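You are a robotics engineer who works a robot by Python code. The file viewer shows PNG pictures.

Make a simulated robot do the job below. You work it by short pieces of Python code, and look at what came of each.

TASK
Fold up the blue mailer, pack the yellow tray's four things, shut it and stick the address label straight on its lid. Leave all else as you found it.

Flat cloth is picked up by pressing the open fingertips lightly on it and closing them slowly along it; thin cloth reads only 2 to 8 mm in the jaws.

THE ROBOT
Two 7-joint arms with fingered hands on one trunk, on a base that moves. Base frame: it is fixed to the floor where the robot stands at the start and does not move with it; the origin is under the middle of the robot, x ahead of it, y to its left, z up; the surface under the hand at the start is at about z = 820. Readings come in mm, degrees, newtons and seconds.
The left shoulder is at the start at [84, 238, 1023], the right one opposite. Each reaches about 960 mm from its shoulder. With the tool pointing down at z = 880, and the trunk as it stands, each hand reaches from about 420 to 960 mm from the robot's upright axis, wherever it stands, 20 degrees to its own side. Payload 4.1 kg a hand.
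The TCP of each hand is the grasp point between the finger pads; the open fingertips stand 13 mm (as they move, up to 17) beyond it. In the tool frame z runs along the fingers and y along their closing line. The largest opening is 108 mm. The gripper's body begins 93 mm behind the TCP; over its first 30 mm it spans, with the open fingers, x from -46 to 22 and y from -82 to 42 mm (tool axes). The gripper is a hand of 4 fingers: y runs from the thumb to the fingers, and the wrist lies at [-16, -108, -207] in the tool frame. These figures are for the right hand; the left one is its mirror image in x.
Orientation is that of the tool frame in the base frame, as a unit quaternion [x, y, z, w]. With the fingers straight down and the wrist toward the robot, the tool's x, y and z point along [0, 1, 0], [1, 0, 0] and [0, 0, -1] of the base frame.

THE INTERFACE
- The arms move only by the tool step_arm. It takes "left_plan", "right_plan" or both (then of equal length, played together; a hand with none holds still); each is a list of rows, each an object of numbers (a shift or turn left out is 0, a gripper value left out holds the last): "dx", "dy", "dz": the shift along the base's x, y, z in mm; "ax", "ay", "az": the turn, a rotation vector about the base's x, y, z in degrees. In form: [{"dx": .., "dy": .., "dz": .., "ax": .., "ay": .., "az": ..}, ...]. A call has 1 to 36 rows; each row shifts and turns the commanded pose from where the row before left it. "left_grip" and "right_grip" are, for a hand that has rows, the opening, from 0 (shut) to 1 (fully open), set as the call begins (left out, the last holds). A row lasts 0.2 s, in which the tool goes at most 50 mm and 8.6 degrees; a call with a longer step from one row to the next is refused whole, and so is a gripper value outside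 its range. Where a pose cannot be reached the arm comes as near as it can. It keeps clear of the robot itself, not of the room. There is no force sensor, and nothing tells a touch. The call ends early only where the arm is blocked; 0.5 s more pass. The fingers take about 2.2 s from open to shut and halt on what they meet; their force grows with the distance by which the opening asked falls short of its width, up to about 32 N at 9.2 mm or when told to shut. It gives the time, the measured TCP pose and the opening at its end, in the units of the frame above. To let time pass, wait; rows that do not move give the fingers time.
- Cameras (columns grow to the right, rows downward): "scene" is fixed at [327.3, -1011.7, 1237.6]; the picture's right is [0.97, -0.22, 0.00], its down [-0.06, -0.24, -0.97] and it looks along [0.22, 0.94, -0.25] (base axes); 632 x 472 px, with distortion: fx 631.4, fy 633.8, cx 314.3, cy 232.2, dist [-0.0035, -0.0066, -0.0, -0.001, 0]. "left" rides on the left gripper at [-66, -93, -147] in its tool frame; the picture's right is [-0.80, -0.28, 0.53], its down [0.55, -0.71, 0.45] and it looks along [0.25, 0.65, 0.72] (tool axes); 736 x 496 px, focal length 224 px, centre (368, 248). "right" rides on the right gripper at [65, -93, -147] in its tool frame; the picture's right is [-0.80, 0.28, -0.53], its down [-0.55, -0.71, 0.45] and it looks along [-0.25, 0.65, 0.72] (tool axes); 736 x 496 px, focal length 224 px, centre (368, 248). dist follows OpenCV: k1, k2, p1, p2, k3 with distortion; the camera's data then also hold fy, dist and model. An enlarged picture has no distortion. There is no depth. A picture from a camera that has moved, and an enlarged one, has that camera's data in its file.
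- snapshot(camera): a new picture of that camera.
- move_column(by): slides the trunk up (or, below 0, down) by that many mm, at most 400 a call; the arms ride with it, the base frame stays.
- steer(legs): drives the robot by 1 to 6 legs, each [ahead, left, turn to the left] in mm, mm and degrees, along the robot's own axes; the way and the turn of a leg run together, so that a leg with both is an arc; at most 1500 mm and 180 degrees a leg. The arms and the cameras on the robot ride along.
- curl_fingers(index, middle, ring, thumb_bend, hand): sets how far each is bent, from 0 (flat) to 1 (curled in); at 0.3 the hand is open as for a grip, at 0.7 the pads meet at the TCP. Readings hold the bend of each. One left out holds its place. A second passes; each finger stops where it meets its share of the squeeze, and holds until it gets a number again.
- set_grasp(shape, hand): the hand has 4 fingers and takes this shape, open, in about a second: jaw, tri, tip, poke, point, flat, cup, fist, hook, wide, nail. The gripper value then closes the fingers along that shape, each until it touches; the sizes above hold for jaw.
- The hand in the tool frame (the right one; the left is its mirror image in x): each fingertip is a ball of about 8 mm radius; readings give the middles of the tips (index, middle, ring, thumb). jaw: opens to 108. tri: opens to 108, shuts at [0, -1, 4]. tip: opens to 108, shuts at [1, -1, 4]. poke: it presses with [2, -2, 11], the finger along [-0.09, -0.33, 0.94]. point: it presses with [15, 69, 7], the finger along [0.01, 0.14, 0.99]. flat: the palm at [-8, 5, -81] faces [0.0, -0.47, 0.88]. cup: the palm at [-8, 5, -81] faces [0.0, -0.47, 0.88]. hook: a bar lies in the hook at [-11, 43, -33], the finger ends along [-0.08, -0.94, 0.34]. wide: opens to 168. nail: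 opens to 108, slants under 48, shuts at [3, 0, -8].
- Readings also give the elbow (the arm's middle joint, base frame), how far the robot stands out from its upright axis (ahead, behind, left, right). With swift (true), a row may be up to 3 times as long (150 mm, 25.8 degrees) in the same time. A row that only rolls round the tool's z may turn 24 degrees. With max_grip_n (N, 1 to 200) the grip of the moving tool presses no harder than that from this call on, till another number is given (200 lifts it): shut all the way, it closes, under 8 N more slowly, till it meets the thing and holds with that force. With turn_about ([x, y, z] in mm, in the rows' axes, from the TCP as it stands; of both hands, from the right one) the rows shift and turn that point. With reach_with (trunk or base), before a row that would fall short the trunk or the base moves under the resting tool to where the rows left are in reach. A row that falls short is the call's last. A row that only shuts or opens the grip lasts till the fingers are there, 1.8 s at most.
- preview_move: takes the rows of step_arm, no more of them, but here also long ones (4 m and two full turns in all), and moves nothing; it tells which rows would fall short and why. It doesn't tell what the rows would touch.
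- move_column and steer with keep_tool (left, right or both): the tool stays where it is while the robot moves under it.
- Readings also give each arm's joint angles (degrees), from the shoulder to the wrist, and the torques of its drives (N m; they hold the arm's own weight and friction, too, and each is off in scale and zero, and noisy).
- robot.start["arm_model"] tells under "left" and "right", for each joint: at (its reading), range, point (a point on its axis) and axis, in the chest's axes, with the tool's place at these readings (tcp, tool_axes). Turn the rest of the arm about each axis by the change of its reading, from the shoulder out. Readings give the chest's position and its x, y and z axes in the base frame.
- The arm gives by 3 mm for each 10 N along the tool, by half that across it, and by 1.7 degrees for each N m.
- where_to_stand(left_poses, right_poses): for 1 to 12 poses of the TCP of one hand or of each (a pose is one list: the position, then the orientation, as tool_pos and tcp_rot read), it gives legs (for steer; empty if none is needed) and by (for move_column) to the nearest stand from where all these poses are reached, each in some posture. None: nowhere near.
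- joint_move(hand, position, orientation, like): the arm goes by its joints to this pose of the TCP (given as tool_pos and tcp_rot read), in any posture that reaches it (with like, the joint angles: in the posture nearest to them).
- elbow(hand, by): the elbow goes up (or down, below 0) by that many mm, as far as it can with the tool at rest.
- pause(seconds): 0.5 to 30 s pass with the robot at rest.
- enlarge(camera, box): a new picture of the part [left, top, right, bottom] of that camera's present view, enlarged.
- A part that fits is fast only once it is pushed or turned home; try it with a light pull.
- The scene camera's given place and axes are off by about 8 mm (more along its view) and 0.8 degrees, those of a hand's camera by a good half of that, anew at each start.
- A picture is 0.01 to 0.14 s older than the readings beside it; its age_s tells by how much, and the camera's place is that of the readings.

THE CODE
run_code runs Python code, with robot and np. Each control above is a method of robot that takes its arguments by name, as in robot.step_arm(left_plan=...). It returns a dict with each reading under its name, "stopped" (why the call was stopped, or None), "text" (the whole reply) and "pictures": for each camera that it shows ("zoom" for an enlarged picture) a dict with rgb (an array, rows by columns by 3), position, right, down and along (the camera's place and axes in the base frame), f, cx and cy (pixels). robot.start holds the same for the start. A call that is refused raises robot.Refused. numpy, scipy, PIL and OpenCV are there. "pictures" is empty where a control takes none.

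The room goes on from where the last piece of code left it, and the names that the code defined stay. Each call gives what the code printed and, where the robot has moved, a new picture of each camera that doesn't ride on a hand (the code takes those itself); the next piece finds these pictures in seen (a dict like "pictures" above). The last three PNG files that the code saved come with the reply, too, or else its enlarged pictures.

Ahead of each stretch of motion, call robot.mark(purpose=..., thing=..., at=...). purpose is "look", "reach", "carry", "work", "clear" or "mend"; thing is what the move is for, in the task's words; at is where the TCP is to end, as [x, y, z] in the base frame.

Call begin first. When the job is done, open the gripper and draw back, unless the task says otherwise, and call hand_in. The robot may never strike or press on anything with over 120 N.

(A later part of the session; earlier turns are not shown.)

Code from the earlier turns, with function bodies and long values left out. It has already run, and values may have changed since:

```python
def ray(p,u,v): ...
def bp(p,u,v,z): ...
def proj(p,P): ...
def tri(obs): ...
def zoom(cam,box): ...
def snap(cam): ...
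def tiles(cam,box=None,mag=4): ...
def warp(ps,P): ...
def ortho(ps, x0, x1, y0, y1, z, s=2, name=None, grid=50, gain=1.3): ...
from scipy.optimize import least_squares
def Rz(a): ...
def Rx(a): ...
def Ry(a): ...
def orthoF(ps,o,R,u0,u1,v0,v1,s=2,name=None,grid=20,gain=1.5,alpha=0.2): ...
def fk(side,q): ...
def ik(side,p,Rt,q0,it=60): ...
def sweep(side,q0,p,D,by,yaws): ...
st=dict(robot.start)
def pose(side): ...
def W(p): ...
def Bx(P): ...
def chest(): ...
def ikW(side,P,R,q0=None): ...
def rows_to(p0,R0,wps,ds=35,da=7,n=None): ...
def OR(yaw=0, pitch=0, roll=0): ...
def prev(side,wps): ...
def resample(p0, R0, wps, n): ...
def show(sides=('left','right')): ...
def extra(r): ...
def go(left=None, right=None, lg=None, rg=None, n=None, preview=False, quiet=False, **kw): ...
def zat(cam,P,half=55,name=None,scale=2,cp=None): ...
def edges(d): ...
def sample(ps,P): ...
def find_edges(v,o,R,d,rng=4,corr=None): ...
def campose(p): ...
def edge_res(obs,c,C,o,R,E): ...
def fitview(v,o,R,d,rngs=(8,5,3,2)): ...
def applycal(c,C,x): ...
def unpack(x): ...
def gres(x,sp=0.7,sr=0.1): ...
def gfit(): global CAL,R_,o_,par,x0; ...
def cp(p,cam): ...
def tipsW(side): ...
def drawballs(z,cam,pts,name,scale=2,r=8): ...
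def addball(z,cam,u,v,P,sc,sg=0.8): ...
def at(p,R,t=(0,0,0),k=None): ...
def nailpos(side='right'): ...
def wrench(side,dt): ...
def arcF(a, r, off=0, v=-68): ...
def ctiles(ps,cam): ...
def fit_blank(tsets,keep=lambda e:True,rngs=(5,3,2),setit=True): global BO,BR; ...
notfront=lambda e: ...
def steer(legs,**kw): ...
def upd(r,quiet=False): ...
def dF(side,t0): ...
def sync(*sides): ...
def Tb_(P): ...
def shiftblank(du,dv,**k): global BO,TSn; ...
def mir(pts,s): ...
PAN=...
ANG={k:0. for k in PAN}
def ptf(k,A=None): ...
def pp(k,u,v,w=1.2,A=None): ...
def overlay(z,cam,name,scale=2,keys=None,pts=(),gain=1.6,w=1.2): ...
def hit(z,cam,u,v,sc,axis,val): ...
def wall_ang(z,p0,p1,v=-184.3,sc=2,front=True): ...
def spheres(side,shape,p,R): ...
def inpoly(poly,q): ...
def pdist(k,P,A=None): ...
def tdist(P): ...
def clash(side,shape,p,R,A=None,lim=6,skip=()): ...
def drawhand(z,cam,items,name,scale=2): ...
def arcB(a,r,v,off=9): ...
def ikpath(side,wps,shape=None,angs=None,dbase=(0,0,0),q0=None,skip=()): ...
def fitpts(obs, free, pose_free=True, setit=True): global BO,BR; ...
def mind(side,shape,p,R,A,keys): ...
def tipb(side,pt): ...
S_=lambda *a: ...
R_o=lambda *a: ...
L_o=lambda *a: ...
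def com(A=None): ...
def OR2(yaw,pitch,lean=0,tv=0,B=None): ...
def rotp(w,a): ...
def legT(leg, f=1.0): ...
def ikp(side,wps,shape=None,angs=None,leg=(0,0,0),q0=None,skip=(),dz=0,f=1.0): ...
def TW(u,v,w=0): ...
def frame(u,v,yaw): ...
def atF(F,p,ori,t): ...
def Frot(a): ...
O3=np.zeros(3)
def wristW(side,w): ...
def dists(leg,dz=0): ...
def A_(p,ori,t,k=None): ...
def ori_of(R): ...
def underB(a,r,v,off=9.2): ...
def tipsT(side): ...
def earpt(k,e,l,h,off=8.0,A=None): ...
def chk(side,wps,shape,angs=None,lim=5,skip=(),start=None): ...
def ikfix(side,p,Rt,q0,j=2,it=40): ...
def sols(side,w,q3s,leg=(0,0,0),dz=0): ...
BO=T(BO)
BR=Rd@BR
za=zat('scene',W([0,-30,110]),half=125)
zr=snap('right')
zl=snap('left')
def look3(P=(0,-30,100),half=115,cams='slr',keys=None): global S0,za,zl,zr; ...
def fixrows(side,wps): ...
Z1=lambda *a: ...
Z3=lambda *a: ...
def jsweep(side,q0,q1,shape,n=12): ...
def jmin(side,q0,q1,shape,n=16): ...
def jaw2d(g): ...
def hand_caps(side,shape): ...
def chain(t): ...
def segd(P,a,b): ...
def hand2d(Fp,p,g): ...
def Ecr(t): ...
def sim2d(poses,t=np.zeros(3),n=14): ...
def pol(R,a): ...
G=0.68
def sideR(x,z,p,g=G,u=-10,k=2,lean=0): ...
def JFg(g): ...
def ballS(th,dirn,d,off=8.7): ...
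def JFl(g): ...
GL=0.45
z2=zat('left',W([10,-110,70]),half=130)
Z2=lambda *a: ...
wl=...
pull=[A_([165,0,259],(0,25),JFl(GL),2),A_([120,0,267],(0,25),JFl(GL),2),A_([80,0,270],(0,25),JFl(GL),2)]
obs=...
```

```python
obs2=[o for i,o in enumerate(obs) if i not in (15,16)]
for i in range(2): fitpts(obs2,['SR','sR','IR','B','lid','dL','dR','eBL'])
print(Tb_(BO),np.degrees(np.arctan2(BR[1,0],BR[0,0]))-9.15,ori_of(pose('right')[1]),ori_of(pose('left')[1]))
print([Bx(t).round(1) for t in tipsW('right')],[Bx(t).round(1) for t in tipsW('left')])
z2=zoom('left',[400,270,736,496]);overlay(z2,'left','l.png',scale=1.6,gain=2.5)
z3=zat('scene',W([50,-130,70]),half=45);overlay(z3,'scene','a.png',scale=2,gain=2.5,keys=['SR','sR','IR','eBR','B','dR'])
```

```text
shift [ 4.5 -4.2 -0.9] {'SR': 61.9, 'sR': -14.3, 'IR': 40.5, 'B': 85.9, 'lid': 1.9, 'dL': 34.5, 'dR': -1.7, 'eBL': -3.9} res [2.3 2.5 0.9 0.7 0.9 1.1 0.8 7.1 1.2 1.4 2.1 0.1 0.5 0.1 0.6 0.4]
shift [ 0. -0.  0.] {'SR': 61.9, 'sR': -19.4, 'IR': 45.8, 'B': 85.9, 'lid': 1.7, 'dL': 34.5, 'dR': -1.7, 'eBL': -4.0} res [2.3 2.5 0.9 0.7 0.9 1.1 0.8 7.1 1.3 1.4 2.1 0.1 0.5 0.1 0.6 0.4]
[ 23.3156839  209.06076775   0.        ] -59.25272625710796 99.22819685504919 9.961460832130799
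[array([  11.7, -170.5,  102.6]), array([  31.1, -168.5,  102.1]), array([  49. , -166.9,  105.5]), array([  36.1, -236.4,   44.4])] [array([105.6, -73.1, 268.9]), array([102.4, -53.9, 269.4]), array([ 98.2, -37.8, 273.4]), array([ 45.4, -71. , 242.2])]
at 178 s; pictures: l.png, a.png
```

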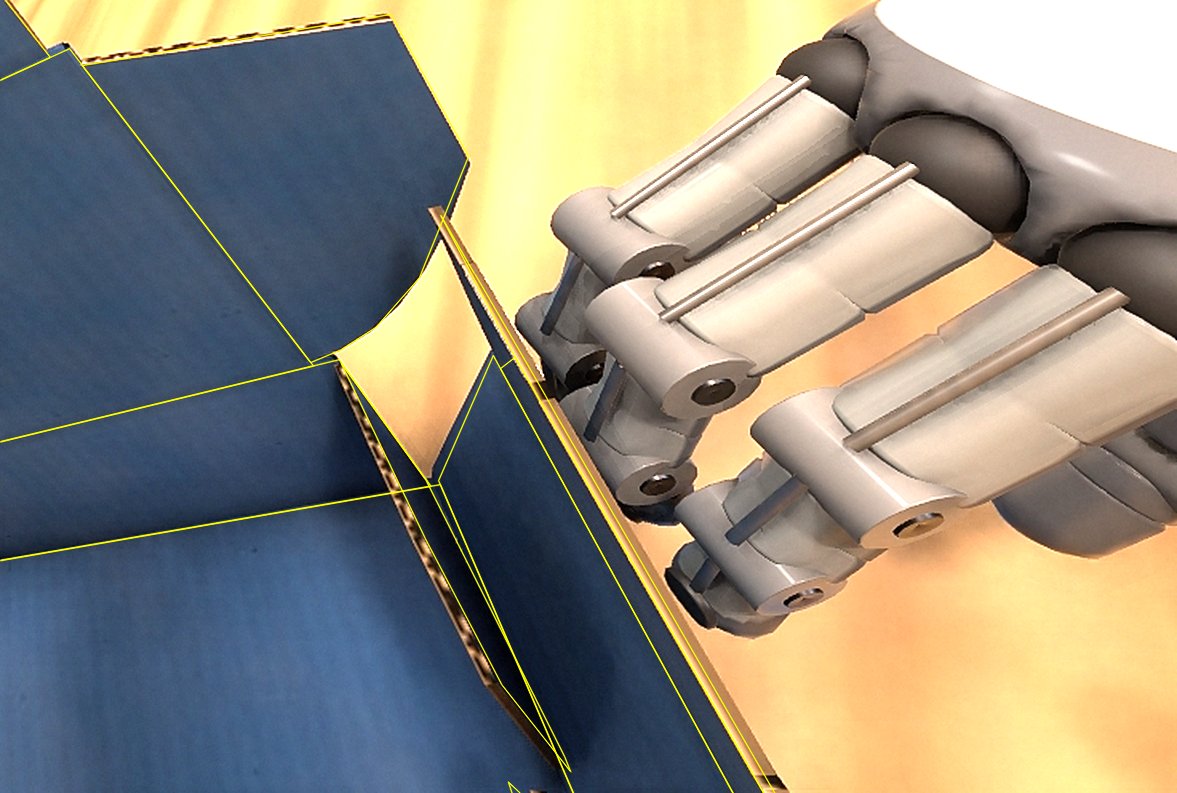

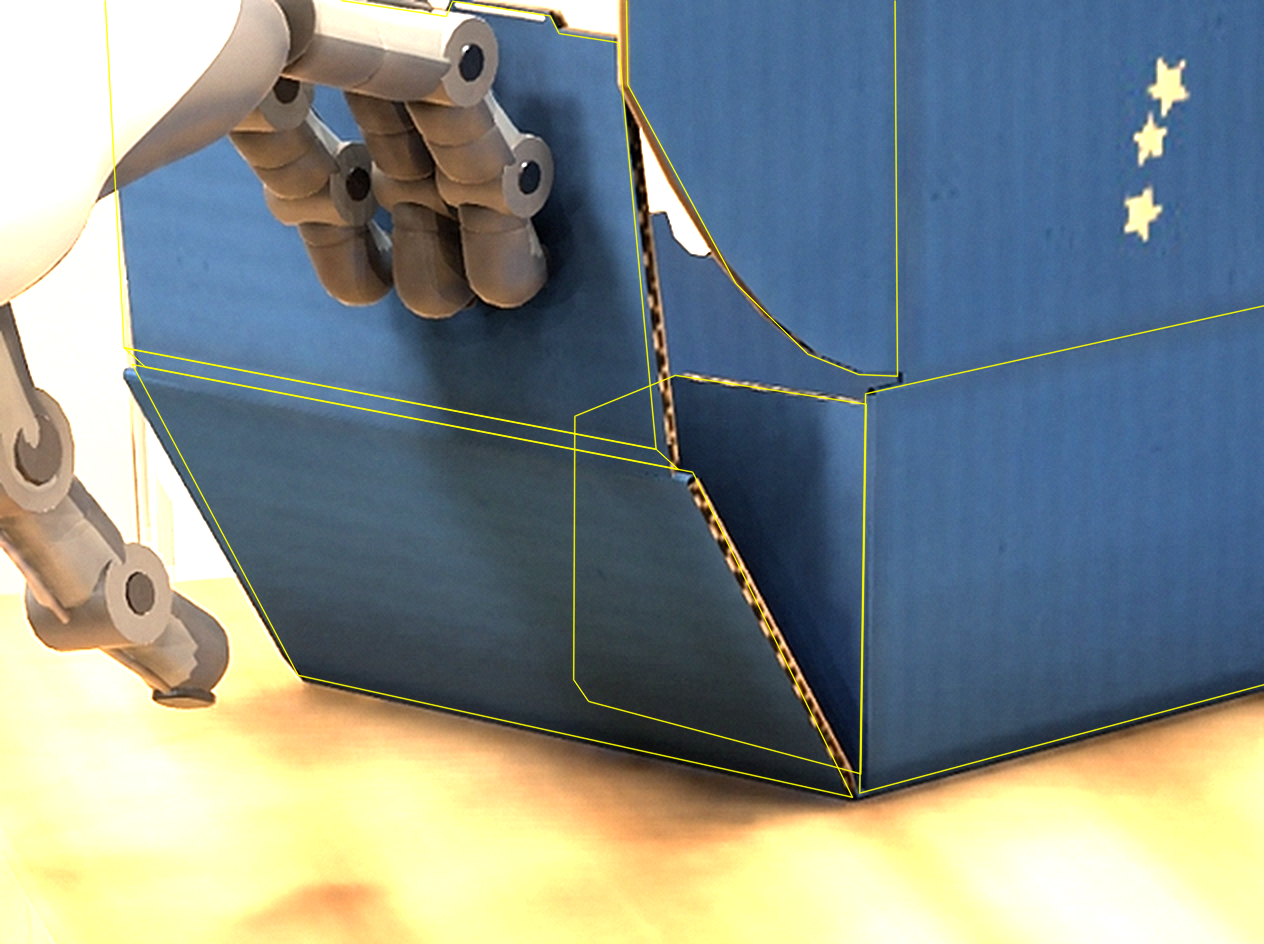

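```python
ANG.update(SR=61,sR=13,IR=13,eBR=86.5,dR=-1)
sync('left','right')
wl=[at([79,-35,268],OR2(2,12),O3,3),at([81,-25,268],OR2(-4,3),O3,3),at([81,-25,268],OR2(-4,3),O3,2)]
F_=ballS(61,87,50,11.5);print(F_)
wr=[sideR(*F_,43,u=12,k=5)]
chk('right',wr,G);chk('left',wl,0.3)
r=go(left=wl,right=wr,preview=True)
robot.mark(purpose='reach',thing='blue mailer: pinch the top edge of the lid',at=list(wl[-1][0]))
go(left=fixrows('left',wl),right=fixrows('right',wr),lg=0.0)
if st['left_gripper_width']>2: upd(robot.step_arm(left_plan=[{'dx':0}],left_grip=0.0));show(['left'])
ANG.update(B=88,lid=2)
look3(P=(30,-60,150),half=125)
```

```text
[-53.2781485  124.31578405]
0 [   2 -204   97] wr 412 index/IR:0 middle/IR:0 ring/IR:0
0 [ 79 -35 268] wr 614 index/T:2 middle/T:-1 ring/T:-6
1 [ 81 -25 268] wr 654 
2 [ 81 -25 268] wr 654 
every row is in reach
left fingertips at the last pose, as now bent (base frame): [[511.0, 633.0, 1087.0], [526.0, 644.0, 1087.0], [540.0, 654.0, 1091.0], [482.0, 693.0, 1085.0]]
right fingertips at the last pose, as now bent (base frame): [[332.0, 640.0, 946.0], [343.0, 625.0, 945.0], [353.0, 610.0, 949.0], [290.0, 586.0, 885.0]]
  >> left joints allow a turn about the tool's z of: [40.0, -160.0]
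  >> right joints allow a turn about the tool's z of: [90.0, -220.0]
left box [ 82.6 -24.5 268.6] err [1.6 0.5 0.6] [-0.2  0.2  0.1] w 0.1 q [73, 36, -32, 77, 82, -84, -17]
   tips [[89.3, -34.1, 264.1], [89.7, -15.4, 264.6], [90.8, 3.2, 269.0], [72.9, -24.7, 264.0]]
right box [   2.9 -204.4   97.2] err [ 0.9 -0.2 -0. ] [-0.1 -0.1  0.1] w 72.6 q [54, 33, -85, 117, -28, -66, 93]
   tips [[-6.0, -168.6, 125.0], [12.5, -168.0, 124.2], [31.4, -171.1, 127.9], [7.8, -235.2, 64.2]]
at 180 s; pictures: scene, a.png, r.png, l.png
```

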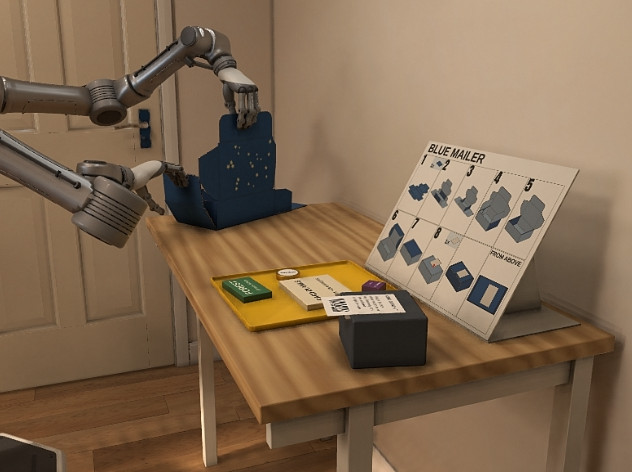

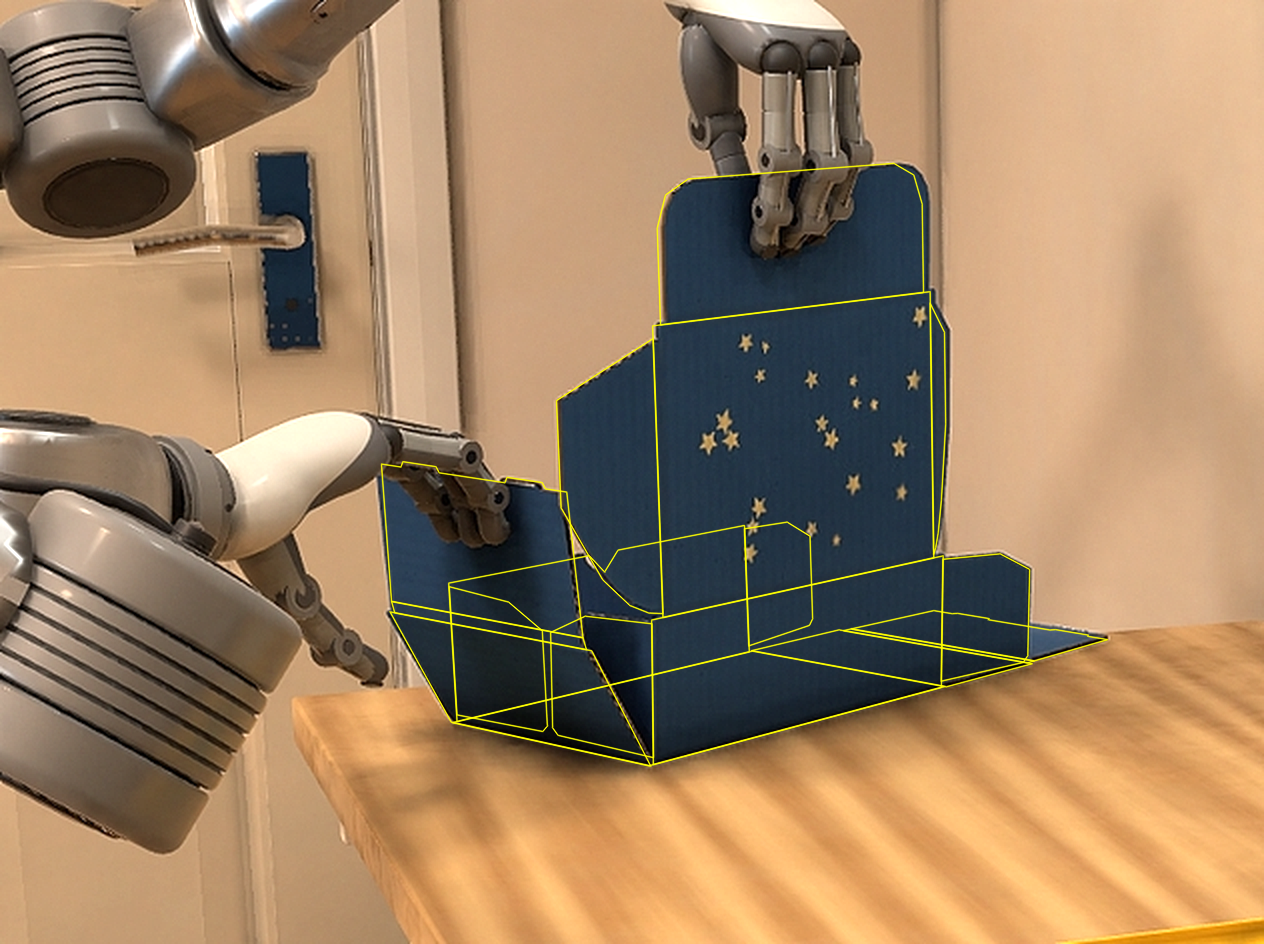

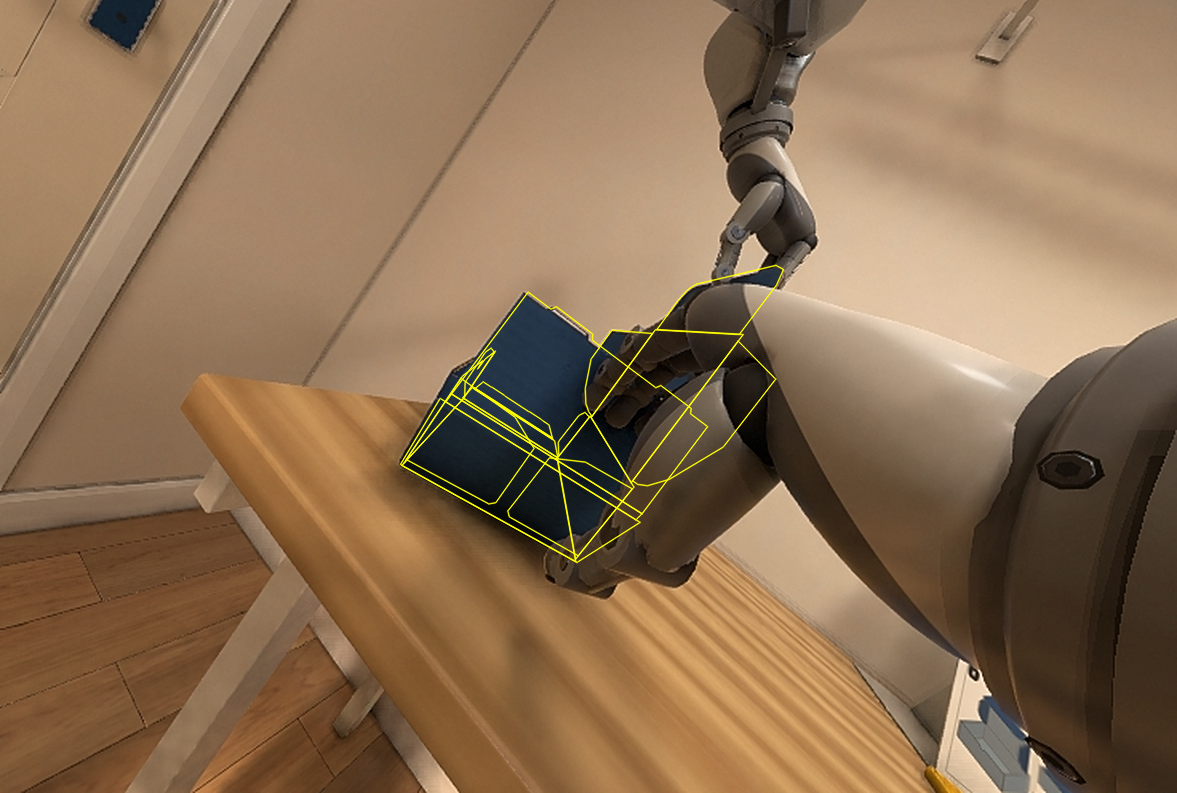

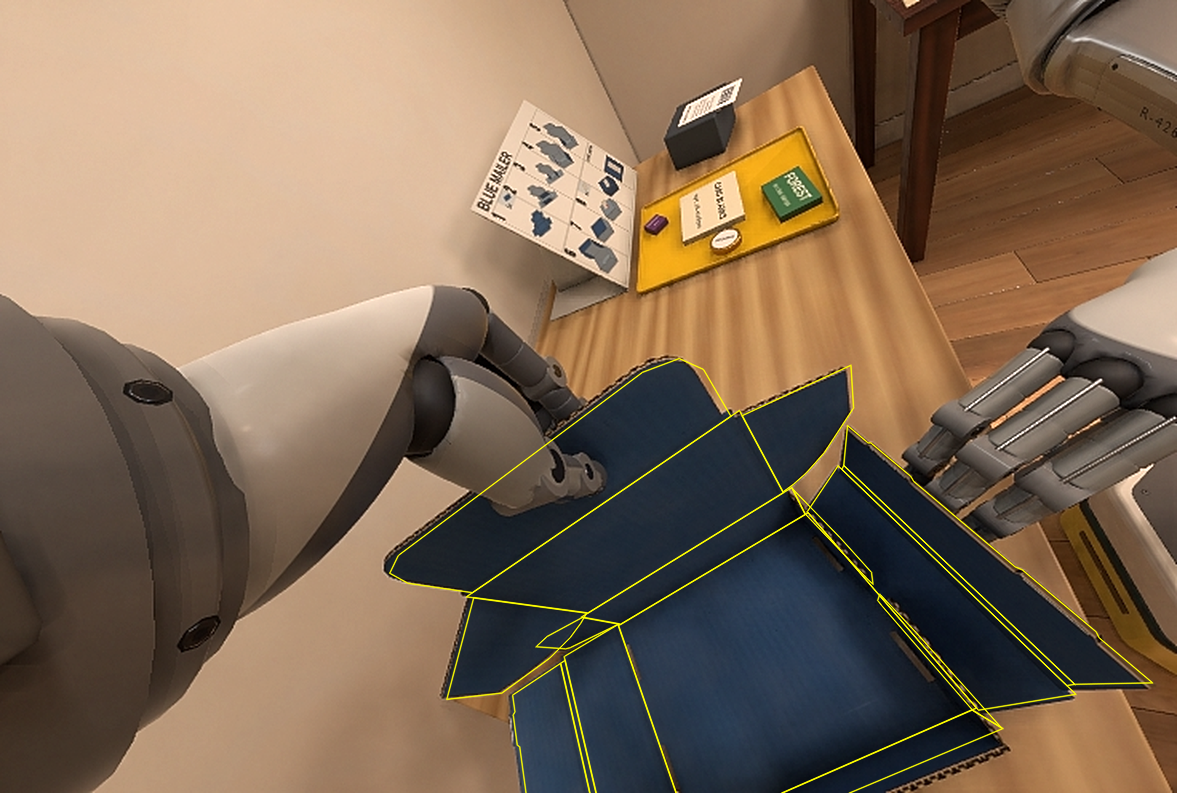

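```python
obs=[L_o(1008,748,'F',-153,-113,1.2),L_o(1074,694,'SR',-77.5,-193,1.2),L_o(1148,686,'IR',-70.5,-273.8,1.2),L_o(850,366,'dR',271.8,-171.9,1.2),L_o(442,697,'dL',271.8,171.9,1.2),S_(455,722,'base',-76.3,-116,0),S_(651,765,'base',76.3,-116,0),S_(1109,638,'IL',70.5,273.8,1.2),S_(1030,568,'eBL',135.2,184.3,1.2),S_(934,290,'lid',302,105,1.2),S_(655,323,'lid',302,-105,1.2),S_(557,402,'dR',271.8,-171.9,1.2)]
fitpts(obs,['F','SR','IR','B','lid','dL'])
sync('right')
st_=[(72,96,51,11,42),(83,110,51,10.5,41),(90,128,50,9.5,40),(90,150,49,8.7,38),(90,168,48,8.5,36),(90,182,47,8.3,34)]
ps=[(ballS(a,b,d,o),p) for a,b,d,o,p in st_]
for F_,p in ps: print(F_.round(1),p,'thumb',(F_-89*np.array([np.cos(np.radians(p)),np.sin(np.radians(p))])).round())
wS=fixrows('right',[sideR(*F_,p,u=10) for F_,p in ps])
chk('right',wS,G,[{'SR':a,'sR':(b-a)/2,'IR':(b-a)/2} for a,b,d,o,p in st_],lim=10)
r=go(right=wS,preview=True)
```

```text
shift [-0.2  2.3 -0.2] {'F': 85.1, 'SR': 59.2, 'IR': 15.8, 'B': 89.5, 'lid': -0.5, 'dL': 32.6} res [1.  0.6 0.1 0.7 0.1 0.6 0.8 0.7 0.1 0.5 1.  1.2]
[-30.1 133. ] 42 thumb [-96.  73.]
[ -1.  135.8] 41 thumb [-68.  77.]
[ 25.5 129.8] 40 thumb [-43.  73.]
[ 41.4 116. ] 38 thumb [-29.  61.]
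[ 49.4 101.7] 36 thumb [-23.  49.]
[52.1 89.5] 34 thumb [-22.  40.]
0 [   0 -182  106] wr 430 index/IR:-1 middle/IR:-1 ring/IR:2
1 [   0 -153  110] wr 454 index/IR:-1 middle/IR:-1 ring/IR:2
2 [   0 -127  105] wr 480 index/IR:-2 middle/IR:-2 ring/IR:2
3 [   0 -112   92] wr 499 index/IR:-3 middle/IR:-3 ring/IR:1
4 [   0 -105   79] wr 511 index/IR:-3 middle/IR:-3 ring/IR:1
5 [   0 -103   68] wr 518 index/IR:-3 middle/IR:-3 ring/IR:1
every row is in reach
right fingertips at the last pose, as now bent (base frame): [[412.0, 711.0, 911.0], [424.0, 698.0, 910.0], [434.0, 681.0, 914.0], [364.0, 652.0, 861.0]]
at 180 s; pictures: scene
```

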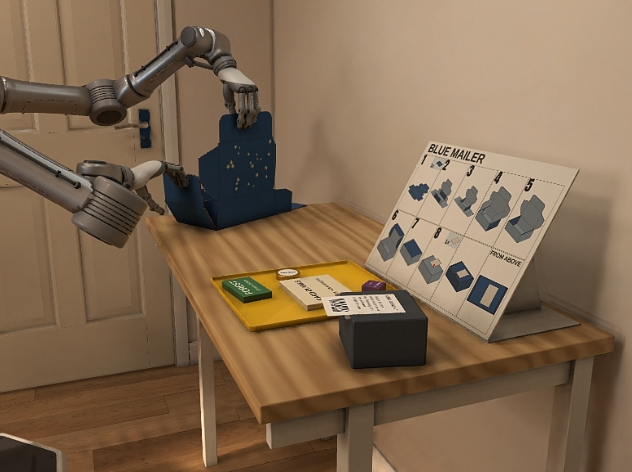

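```python
import inspect
print(PAN)
look3((0,-60,90),130,'sr')
```

```text
{'base': (None, None, None, [(-76.3, -116), (76.3, -116), (76.3, 116), (-76.3, 116)]), 'F': ('base', (-76.3, 0), (0, 1), [(-76.3, -113), (-153, -113), (-153, -11), (-142, 0), (-153, 11), (-153, 113), (-76.3, 113)]), 'B': ('base', (76.3, 0), (0, -1), [(76.3, -113), (153, -113), (153, 113), (76.3, 113)]), 'lid': ('B', (153, 0), (0, -1), [(153, -105), (302, -105), (302, 105), (153, 105)]), 'T': ('lid', (302, 0), (0, -1), [(302, -99.5), (350, -99.5), (366, -93), (373, -77), (373, 77), (366, 93), (350, 99.5), (302, 99.5)]), 'eFL': ('F', (0, 112.8), (1, 0), [(-80, 112.8), (-80, 180.5), (-83.5, 184.3), (-135.2, 184.3), (-147.8, 159.3), (-151, 112.8)]), 'eBL': ('B', (0, 112.8), (1, 0), [(80, 112.8), (80, 180.5), (83.5, 184.3), (135.2, 184.3), (147.8, 159.3), (151, 112.8)]), 'SL': ('base', (0, 116), (1, 0), [(-77.5, 116), (-77.5, 193), (77.5, 193), (77.5, 116)]), 'sL': ('SL', (0, 193), (1, 0), [(-73.7, 193), (-73.5, 199.7), (73.5, 199.7), (73.7, 193)]), 'IL': ('sL', (0, 199.7), (1, 0), [(-73.5, 199.7), (-70.5, 273.8), (-55, 273.8), (-53, 276.8), (-27, 276.8), (-25, 273.8), (25, 273.8), (27, 276.8), (53, 276.8), (55, 273.8), (70.5, 273.8), (73.5, 199.7)]), 'dL': ('lid', (0, 104.9), (1, 0), [(155, 104.9), (157, 115), (163, 128), (179, 146), (219, 171.9), (271.8, 171.9), (295.7, 104.9)]), 'eFR': ('F', (0, -112.8), (-1, 0), [(-80, -112.8), (-80, -180.5), (-83.5, -184.3), (-135.2, -184.3), (-147.8, -159.3), (-151, -112.8)]), 'eBR': ('B', (0, -112.8), (-1, 0), [(80, -112.8), (80, -180.5), (83.5, -184.3), (135.2, -184.3), (147.8, -159.3), (151, -112.8)]), 'SR': ('base', (0, -116), (-1, 0), [(-77.5, -116), (-77.5, -193), (77.5, -193), (77.5, -116)]), 'sR': ('SR', (0, -193), (-1, 0), [(-73.7, -193), (-73.5, -199.7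), (73.5, -199.7), (73.7, -193)]), 'IR': ('sR', (0, -199.7), (-1, 0), [(-73.5, -199.7), (-70.5, -273.8), (-55, -273.8), (-53, -276.8), (-27, -276.8), (-25, -273.8), (25, -273.8), (27, -276.8), (53, -276.8), (55, -273.8), (70.5, -273.8), (73.5, -199.7)]), 'dR': ('lid', (0, -104.9), (-1, 0), [(155, -104.9), (157, -115), (163, -128), (179, -146), (219, -171.9), (271.8, -171.9), (295.7, -104.9)])}
at 180 s; pictures: a.png, r.png
```

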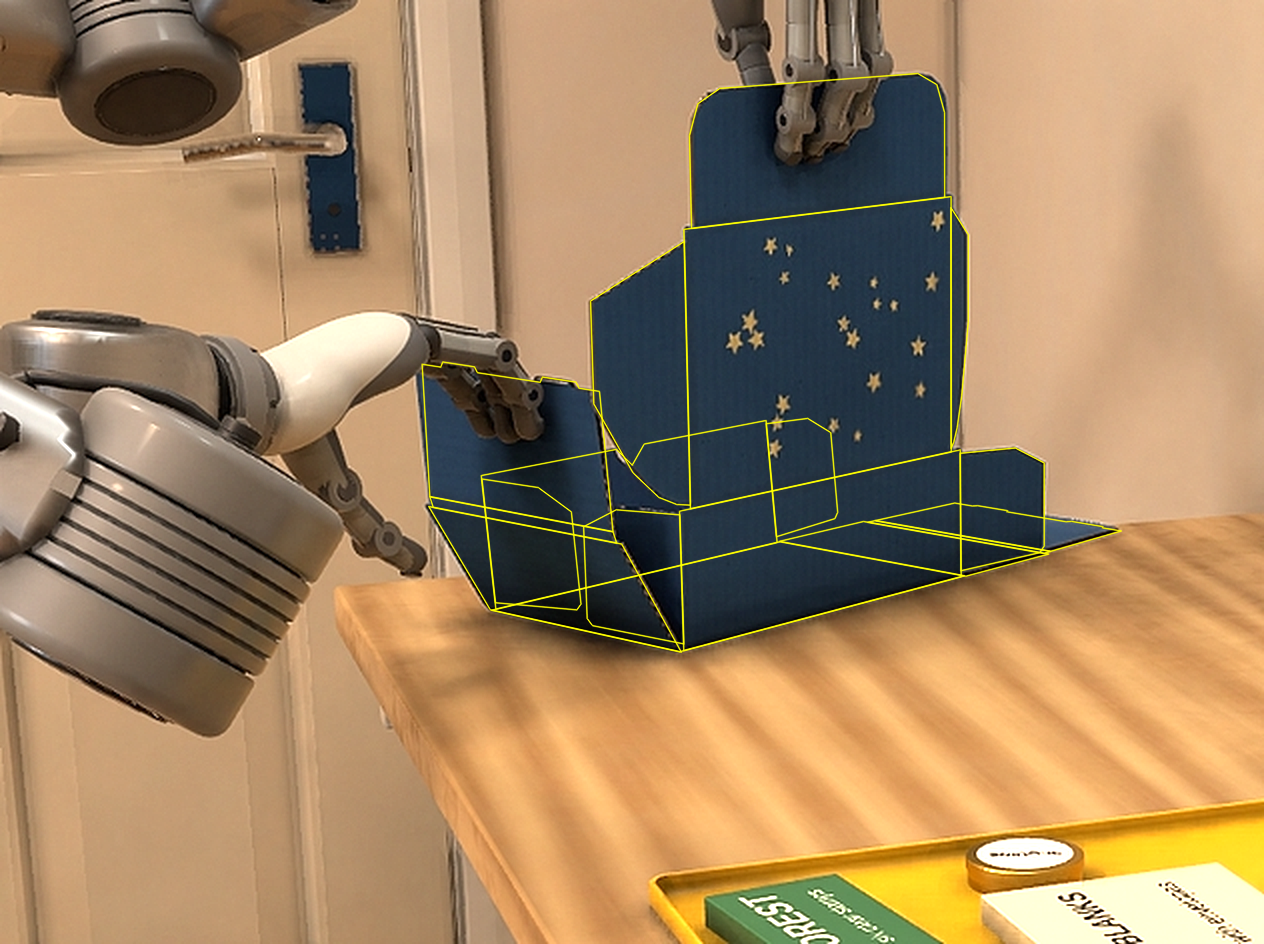

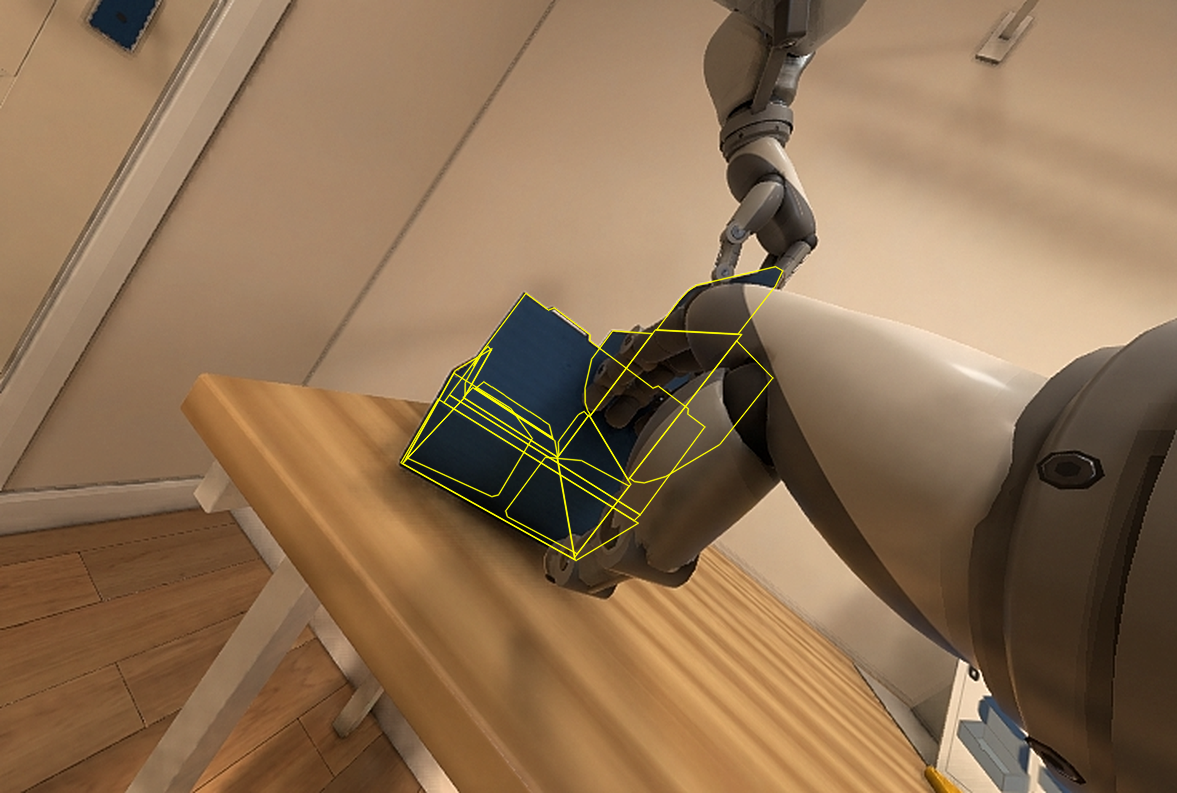

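```python
robot.mark(purpose='work',thing='blue mailer: right side wall',at=wS[-1][0].tolist())
r=go(right=wS[:3])
ANG.update(SR=88,sR=30,IR=30)
look3((0,-60,90),130,'slr')
```

```text
>> right joints allow a turn about the tool's z of: [100.0, -230.0]
right box [  -0.2 -128.3  104.1] err [-0.2 -1.5 -0.4] [0.3 0.2 0.3] w 72.6 q [60, 27, -82, 105, -19, -59, 92]
   tips [[-9.5, -92.5, 129.8], [9.8, -91.0, 129.9], [28.4, -93.6, 133.2], [4.7, -160.6, 72.5]]
at 182 s; pictures: scene, a.png, r.png, l.png
```

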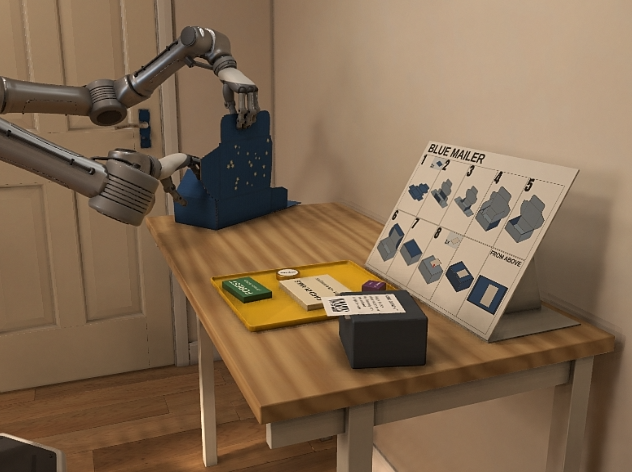

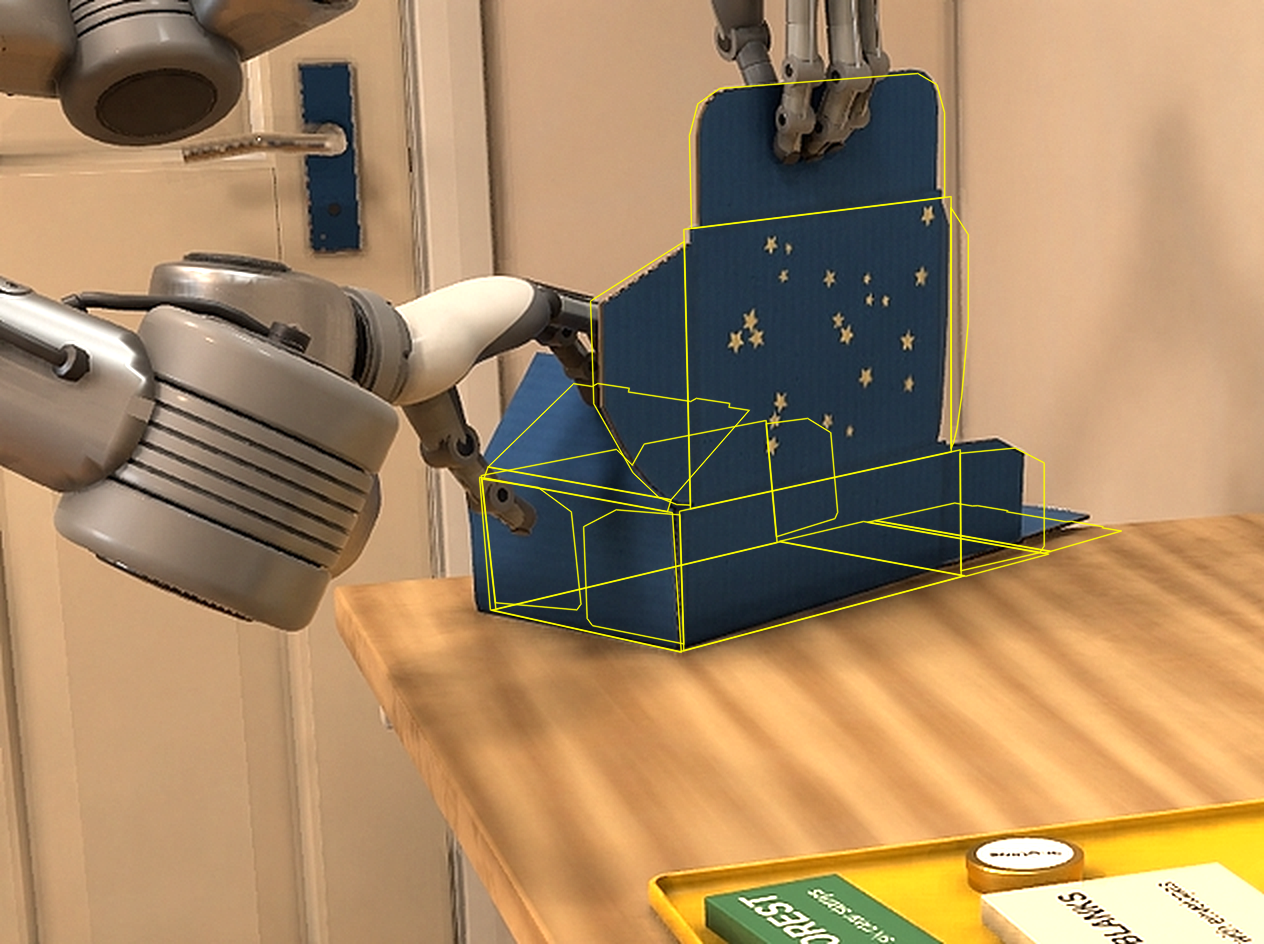

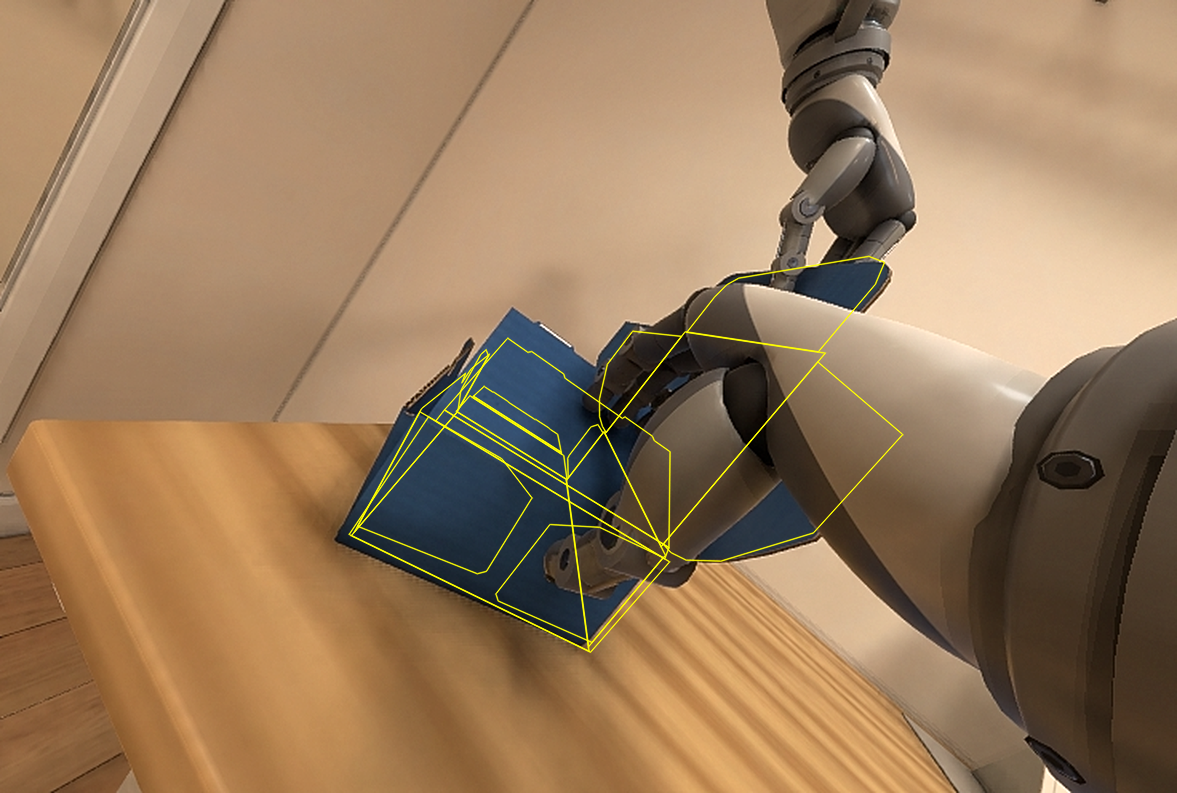

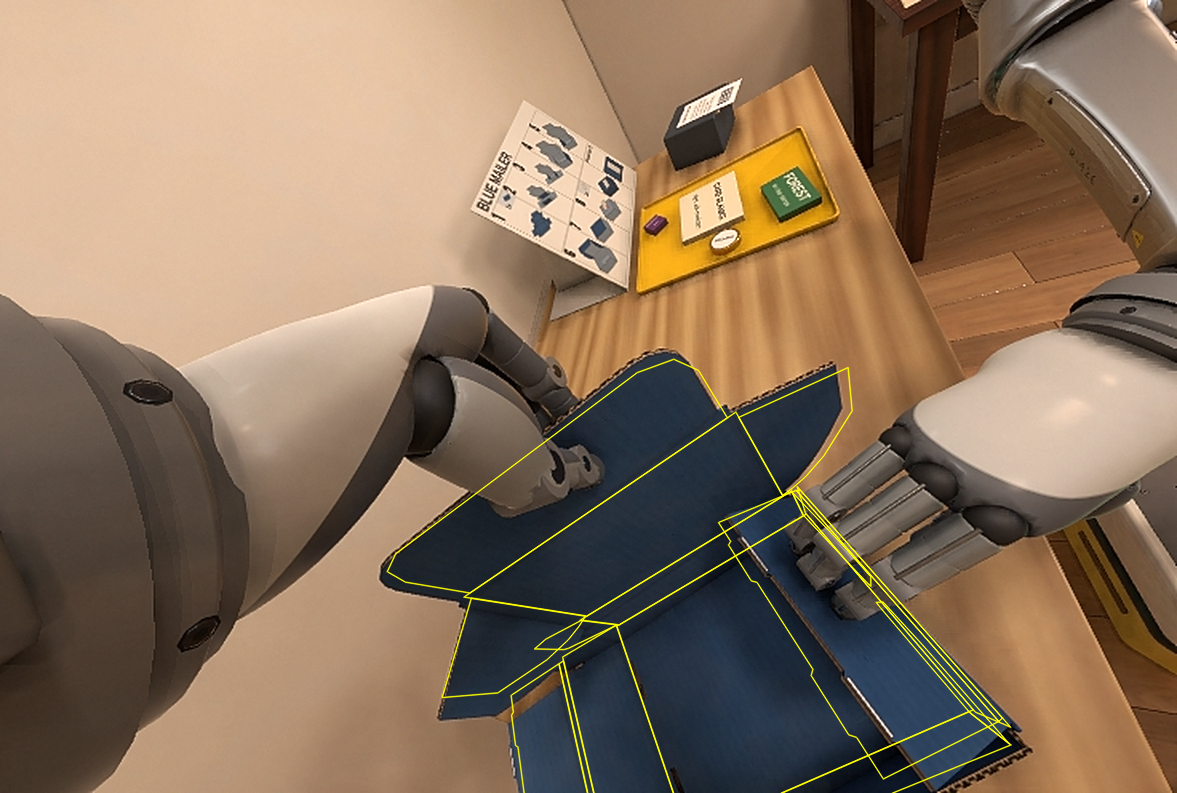

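```python
overlay(za,'scene','a.png',scale=2.0,keys=[]);overlay(zr,'right','r.png',scale=1.6,gain=1.5,keys=[]);overlay(zl,'left','l.png',scale=1.6,gain=1.6,keys=[])
show()
```

```text
left box [ 82.8 -26.4 268.5] err [1.5 0.7 0.5] [-0.3  0.2 -0.1] w 0.1 q [73, 36, -31, 77, 82, -84, -17]
   tips [[88.3, -35.7, 264.8], [88.7, -17.4, 264.7], [88.1, 0.3, 268.4], [76.1, -27.2, 266.3]]
right box [  -0.2 -128.3  104.1] err [-0.2 -1.5 -0.4] [0.3 0.2 0.3] w 72.6 q [60, 27, -82, 105, -19, -59, 92]
   tips [[-9.5, -92.5, 129.8], [9.8, -91.0, 129.9], [28.4, -93.6, 133.2], [4.7, -160.6, 72.5]]
at 182 s; pictures: a.png, r.png, l.png
```

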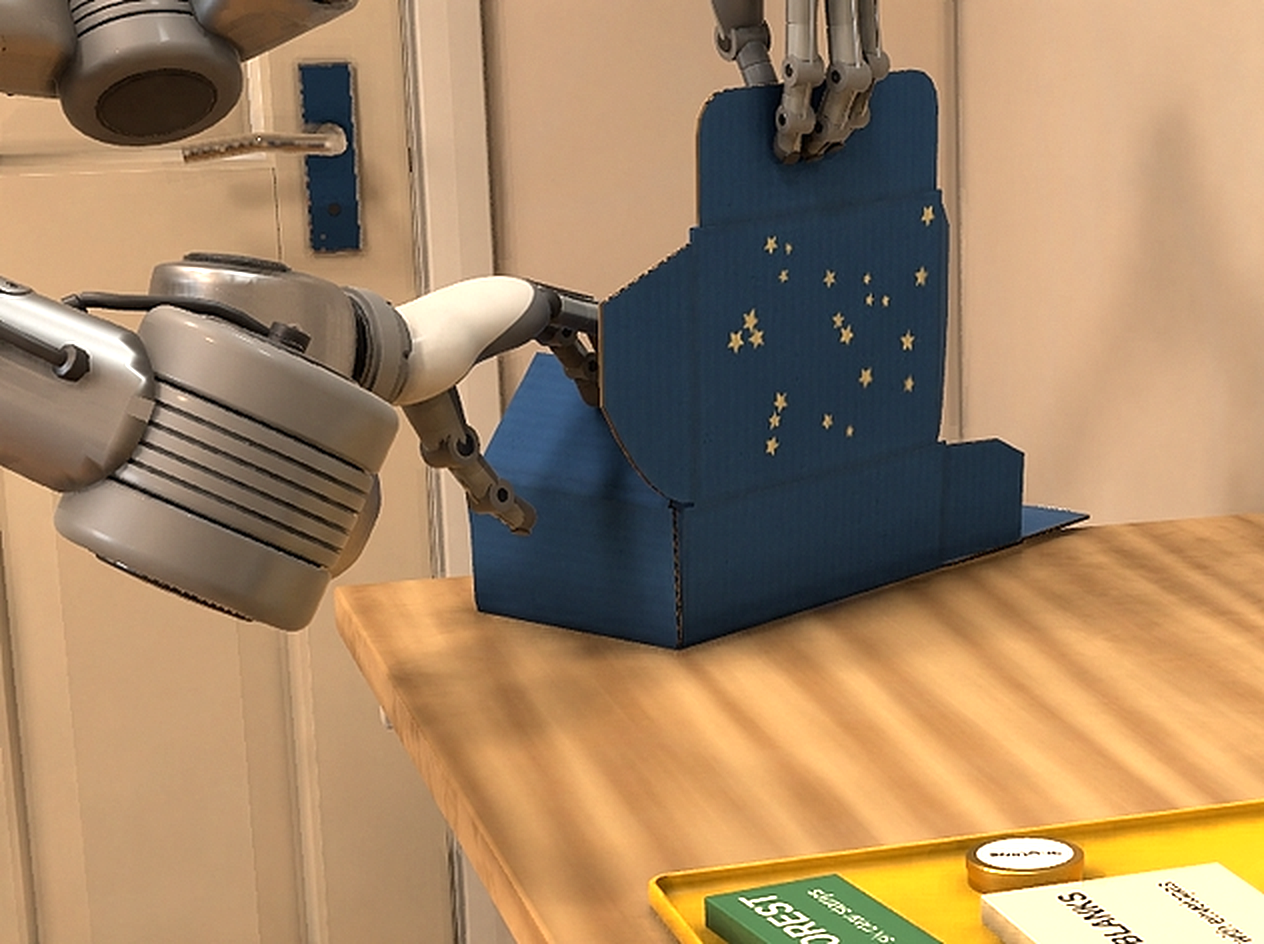

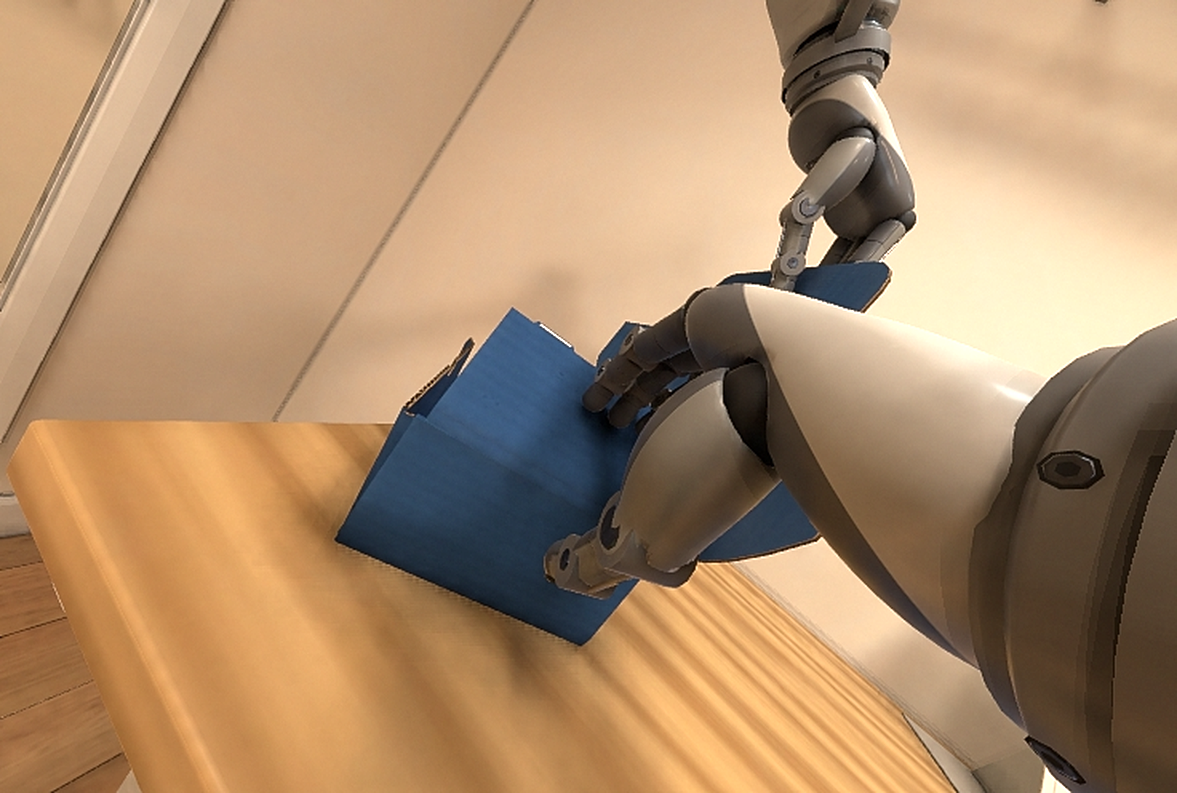

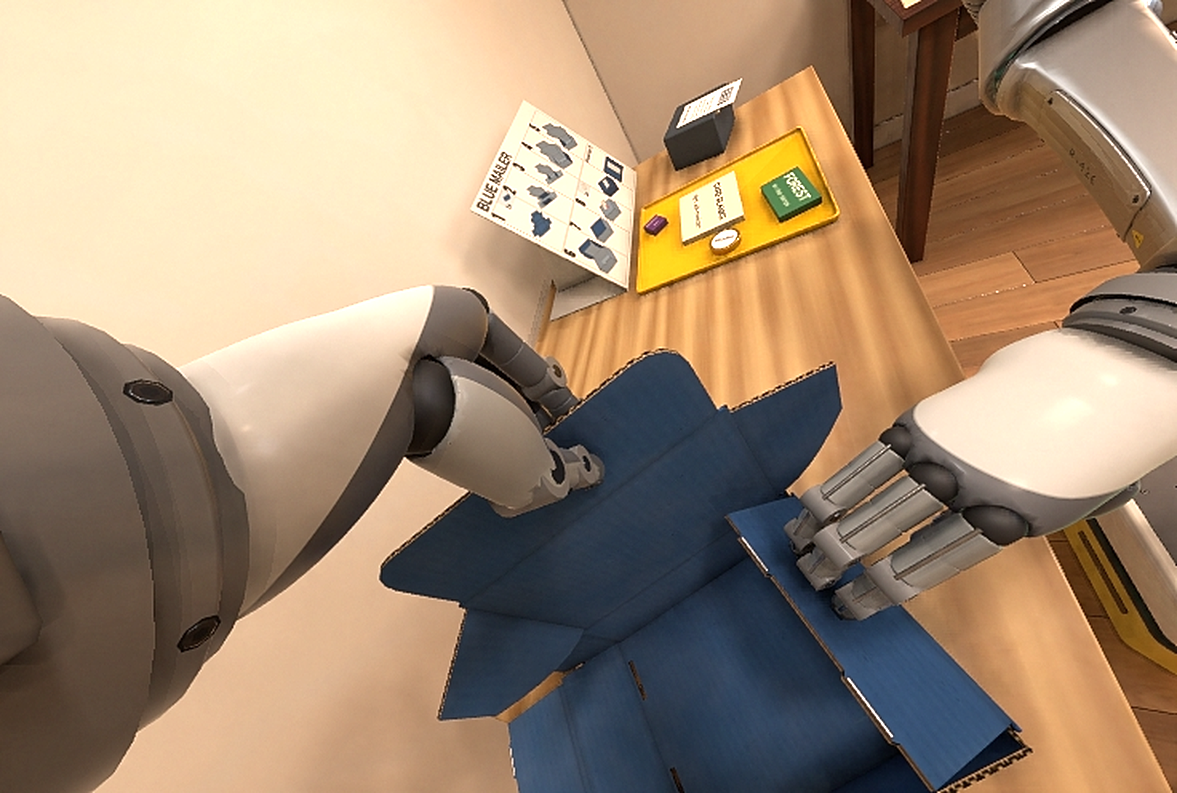

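```python
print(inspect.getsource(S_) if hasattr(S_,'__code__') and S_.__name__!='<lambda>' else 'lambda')
def fit6(obs,free,setit=False):
    global BO,BR
    def f(x):
        A=dict(ANG);A.update(zip(free,x[6:]));R=Rz(x[2])@BR@Rx(x[3])@Ry(x[4]);o=BO+BR@np.array([x[0],x[1],0])+[0,0,x[5]];out=[]
        for z,cam,sc,px,py,k,u,v,w in obs:
            q=cp(z,cam);P=o+R@pp(k,u,v,w,A);d=(P-q['position'])@q['along']
            out+=list((proj(q,P)-np.array([px,py])/sc)*d/q['f']/(1 if cam=='scene' else 1.5))
        low=min((R@np.array([a,b,0]))[2]+x[5] for a in(-76,76) for b in(-116,116))
        return np.r_[out,x[:3]/np.array([25,25,10]),x[3:5]/5,low/0.7,(x[6:]-[ANG[k] for k in free])/60]
    s=least_squares(f,np.r_[0,0,0,0.1,0,0,[ANG[k] for k in free]]);x=s.x
    print('shift',x[:3].round(1),'roll,pitch,dz',x[3:6].round(1),dict(zip(free,x[6:].round(1).tolist())),'res',np.abs(s.fun[:2*len(obs)]).reshape(-1,2).max(1).round(1))
    if setit: BO=BO+BR@np.array([x[0],x[1],0]);BR=Rz(x[2])@BR;ANG.update(zip(free,x[6:].tolist()))
obs=[S_(680,648,'base',77.5,-116,0),S_(478,610,'SR',-77.5,-116,0),S_(943,565,'B',76.3,113,0),S_(944,443,'B',153,113,0),S_(691,229,'lid',302,-105,0),S_(942,190,'lid',302,105,0),S_(1089,517,'IL',70.5,273.8,1),S_(538,353,'IR',-70.5,-273.8,0),S_(600,303,'dR',271.8,-171.9,1),
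R_o(335,540,'SR',-77.5,-116,0),R_o(582,644,'SR',77.5,-116,0),R_o(512,308,'IR',-70.5,-273.8,0),R_o(414,417,'SR',-77.5,-193,0),R_o(403,408,'F',-153,-113,0),
L_o(724,517,'IR',70.5,-273.8,0),L_o(1016,726,'SR',-77.5,-193,0),L_o(1030,751,'F',-153,-113,0),L_o(834,363,'dR',271.8,-171.9,1)]
fit6(obs,['B','lid','F','SR','sR','IR','dR'])
```

```text
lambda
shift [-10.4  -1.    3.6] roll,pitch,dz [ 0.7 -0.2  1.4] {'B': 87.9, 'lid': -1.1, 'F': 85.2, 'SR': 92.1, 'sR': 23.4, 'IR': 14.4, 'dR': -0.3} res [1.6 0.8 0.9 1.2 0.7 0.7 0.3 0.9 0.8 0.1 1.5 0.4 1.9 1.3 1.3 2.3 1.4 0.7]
at 182 s; pictures: none, as the robot has not moved
```

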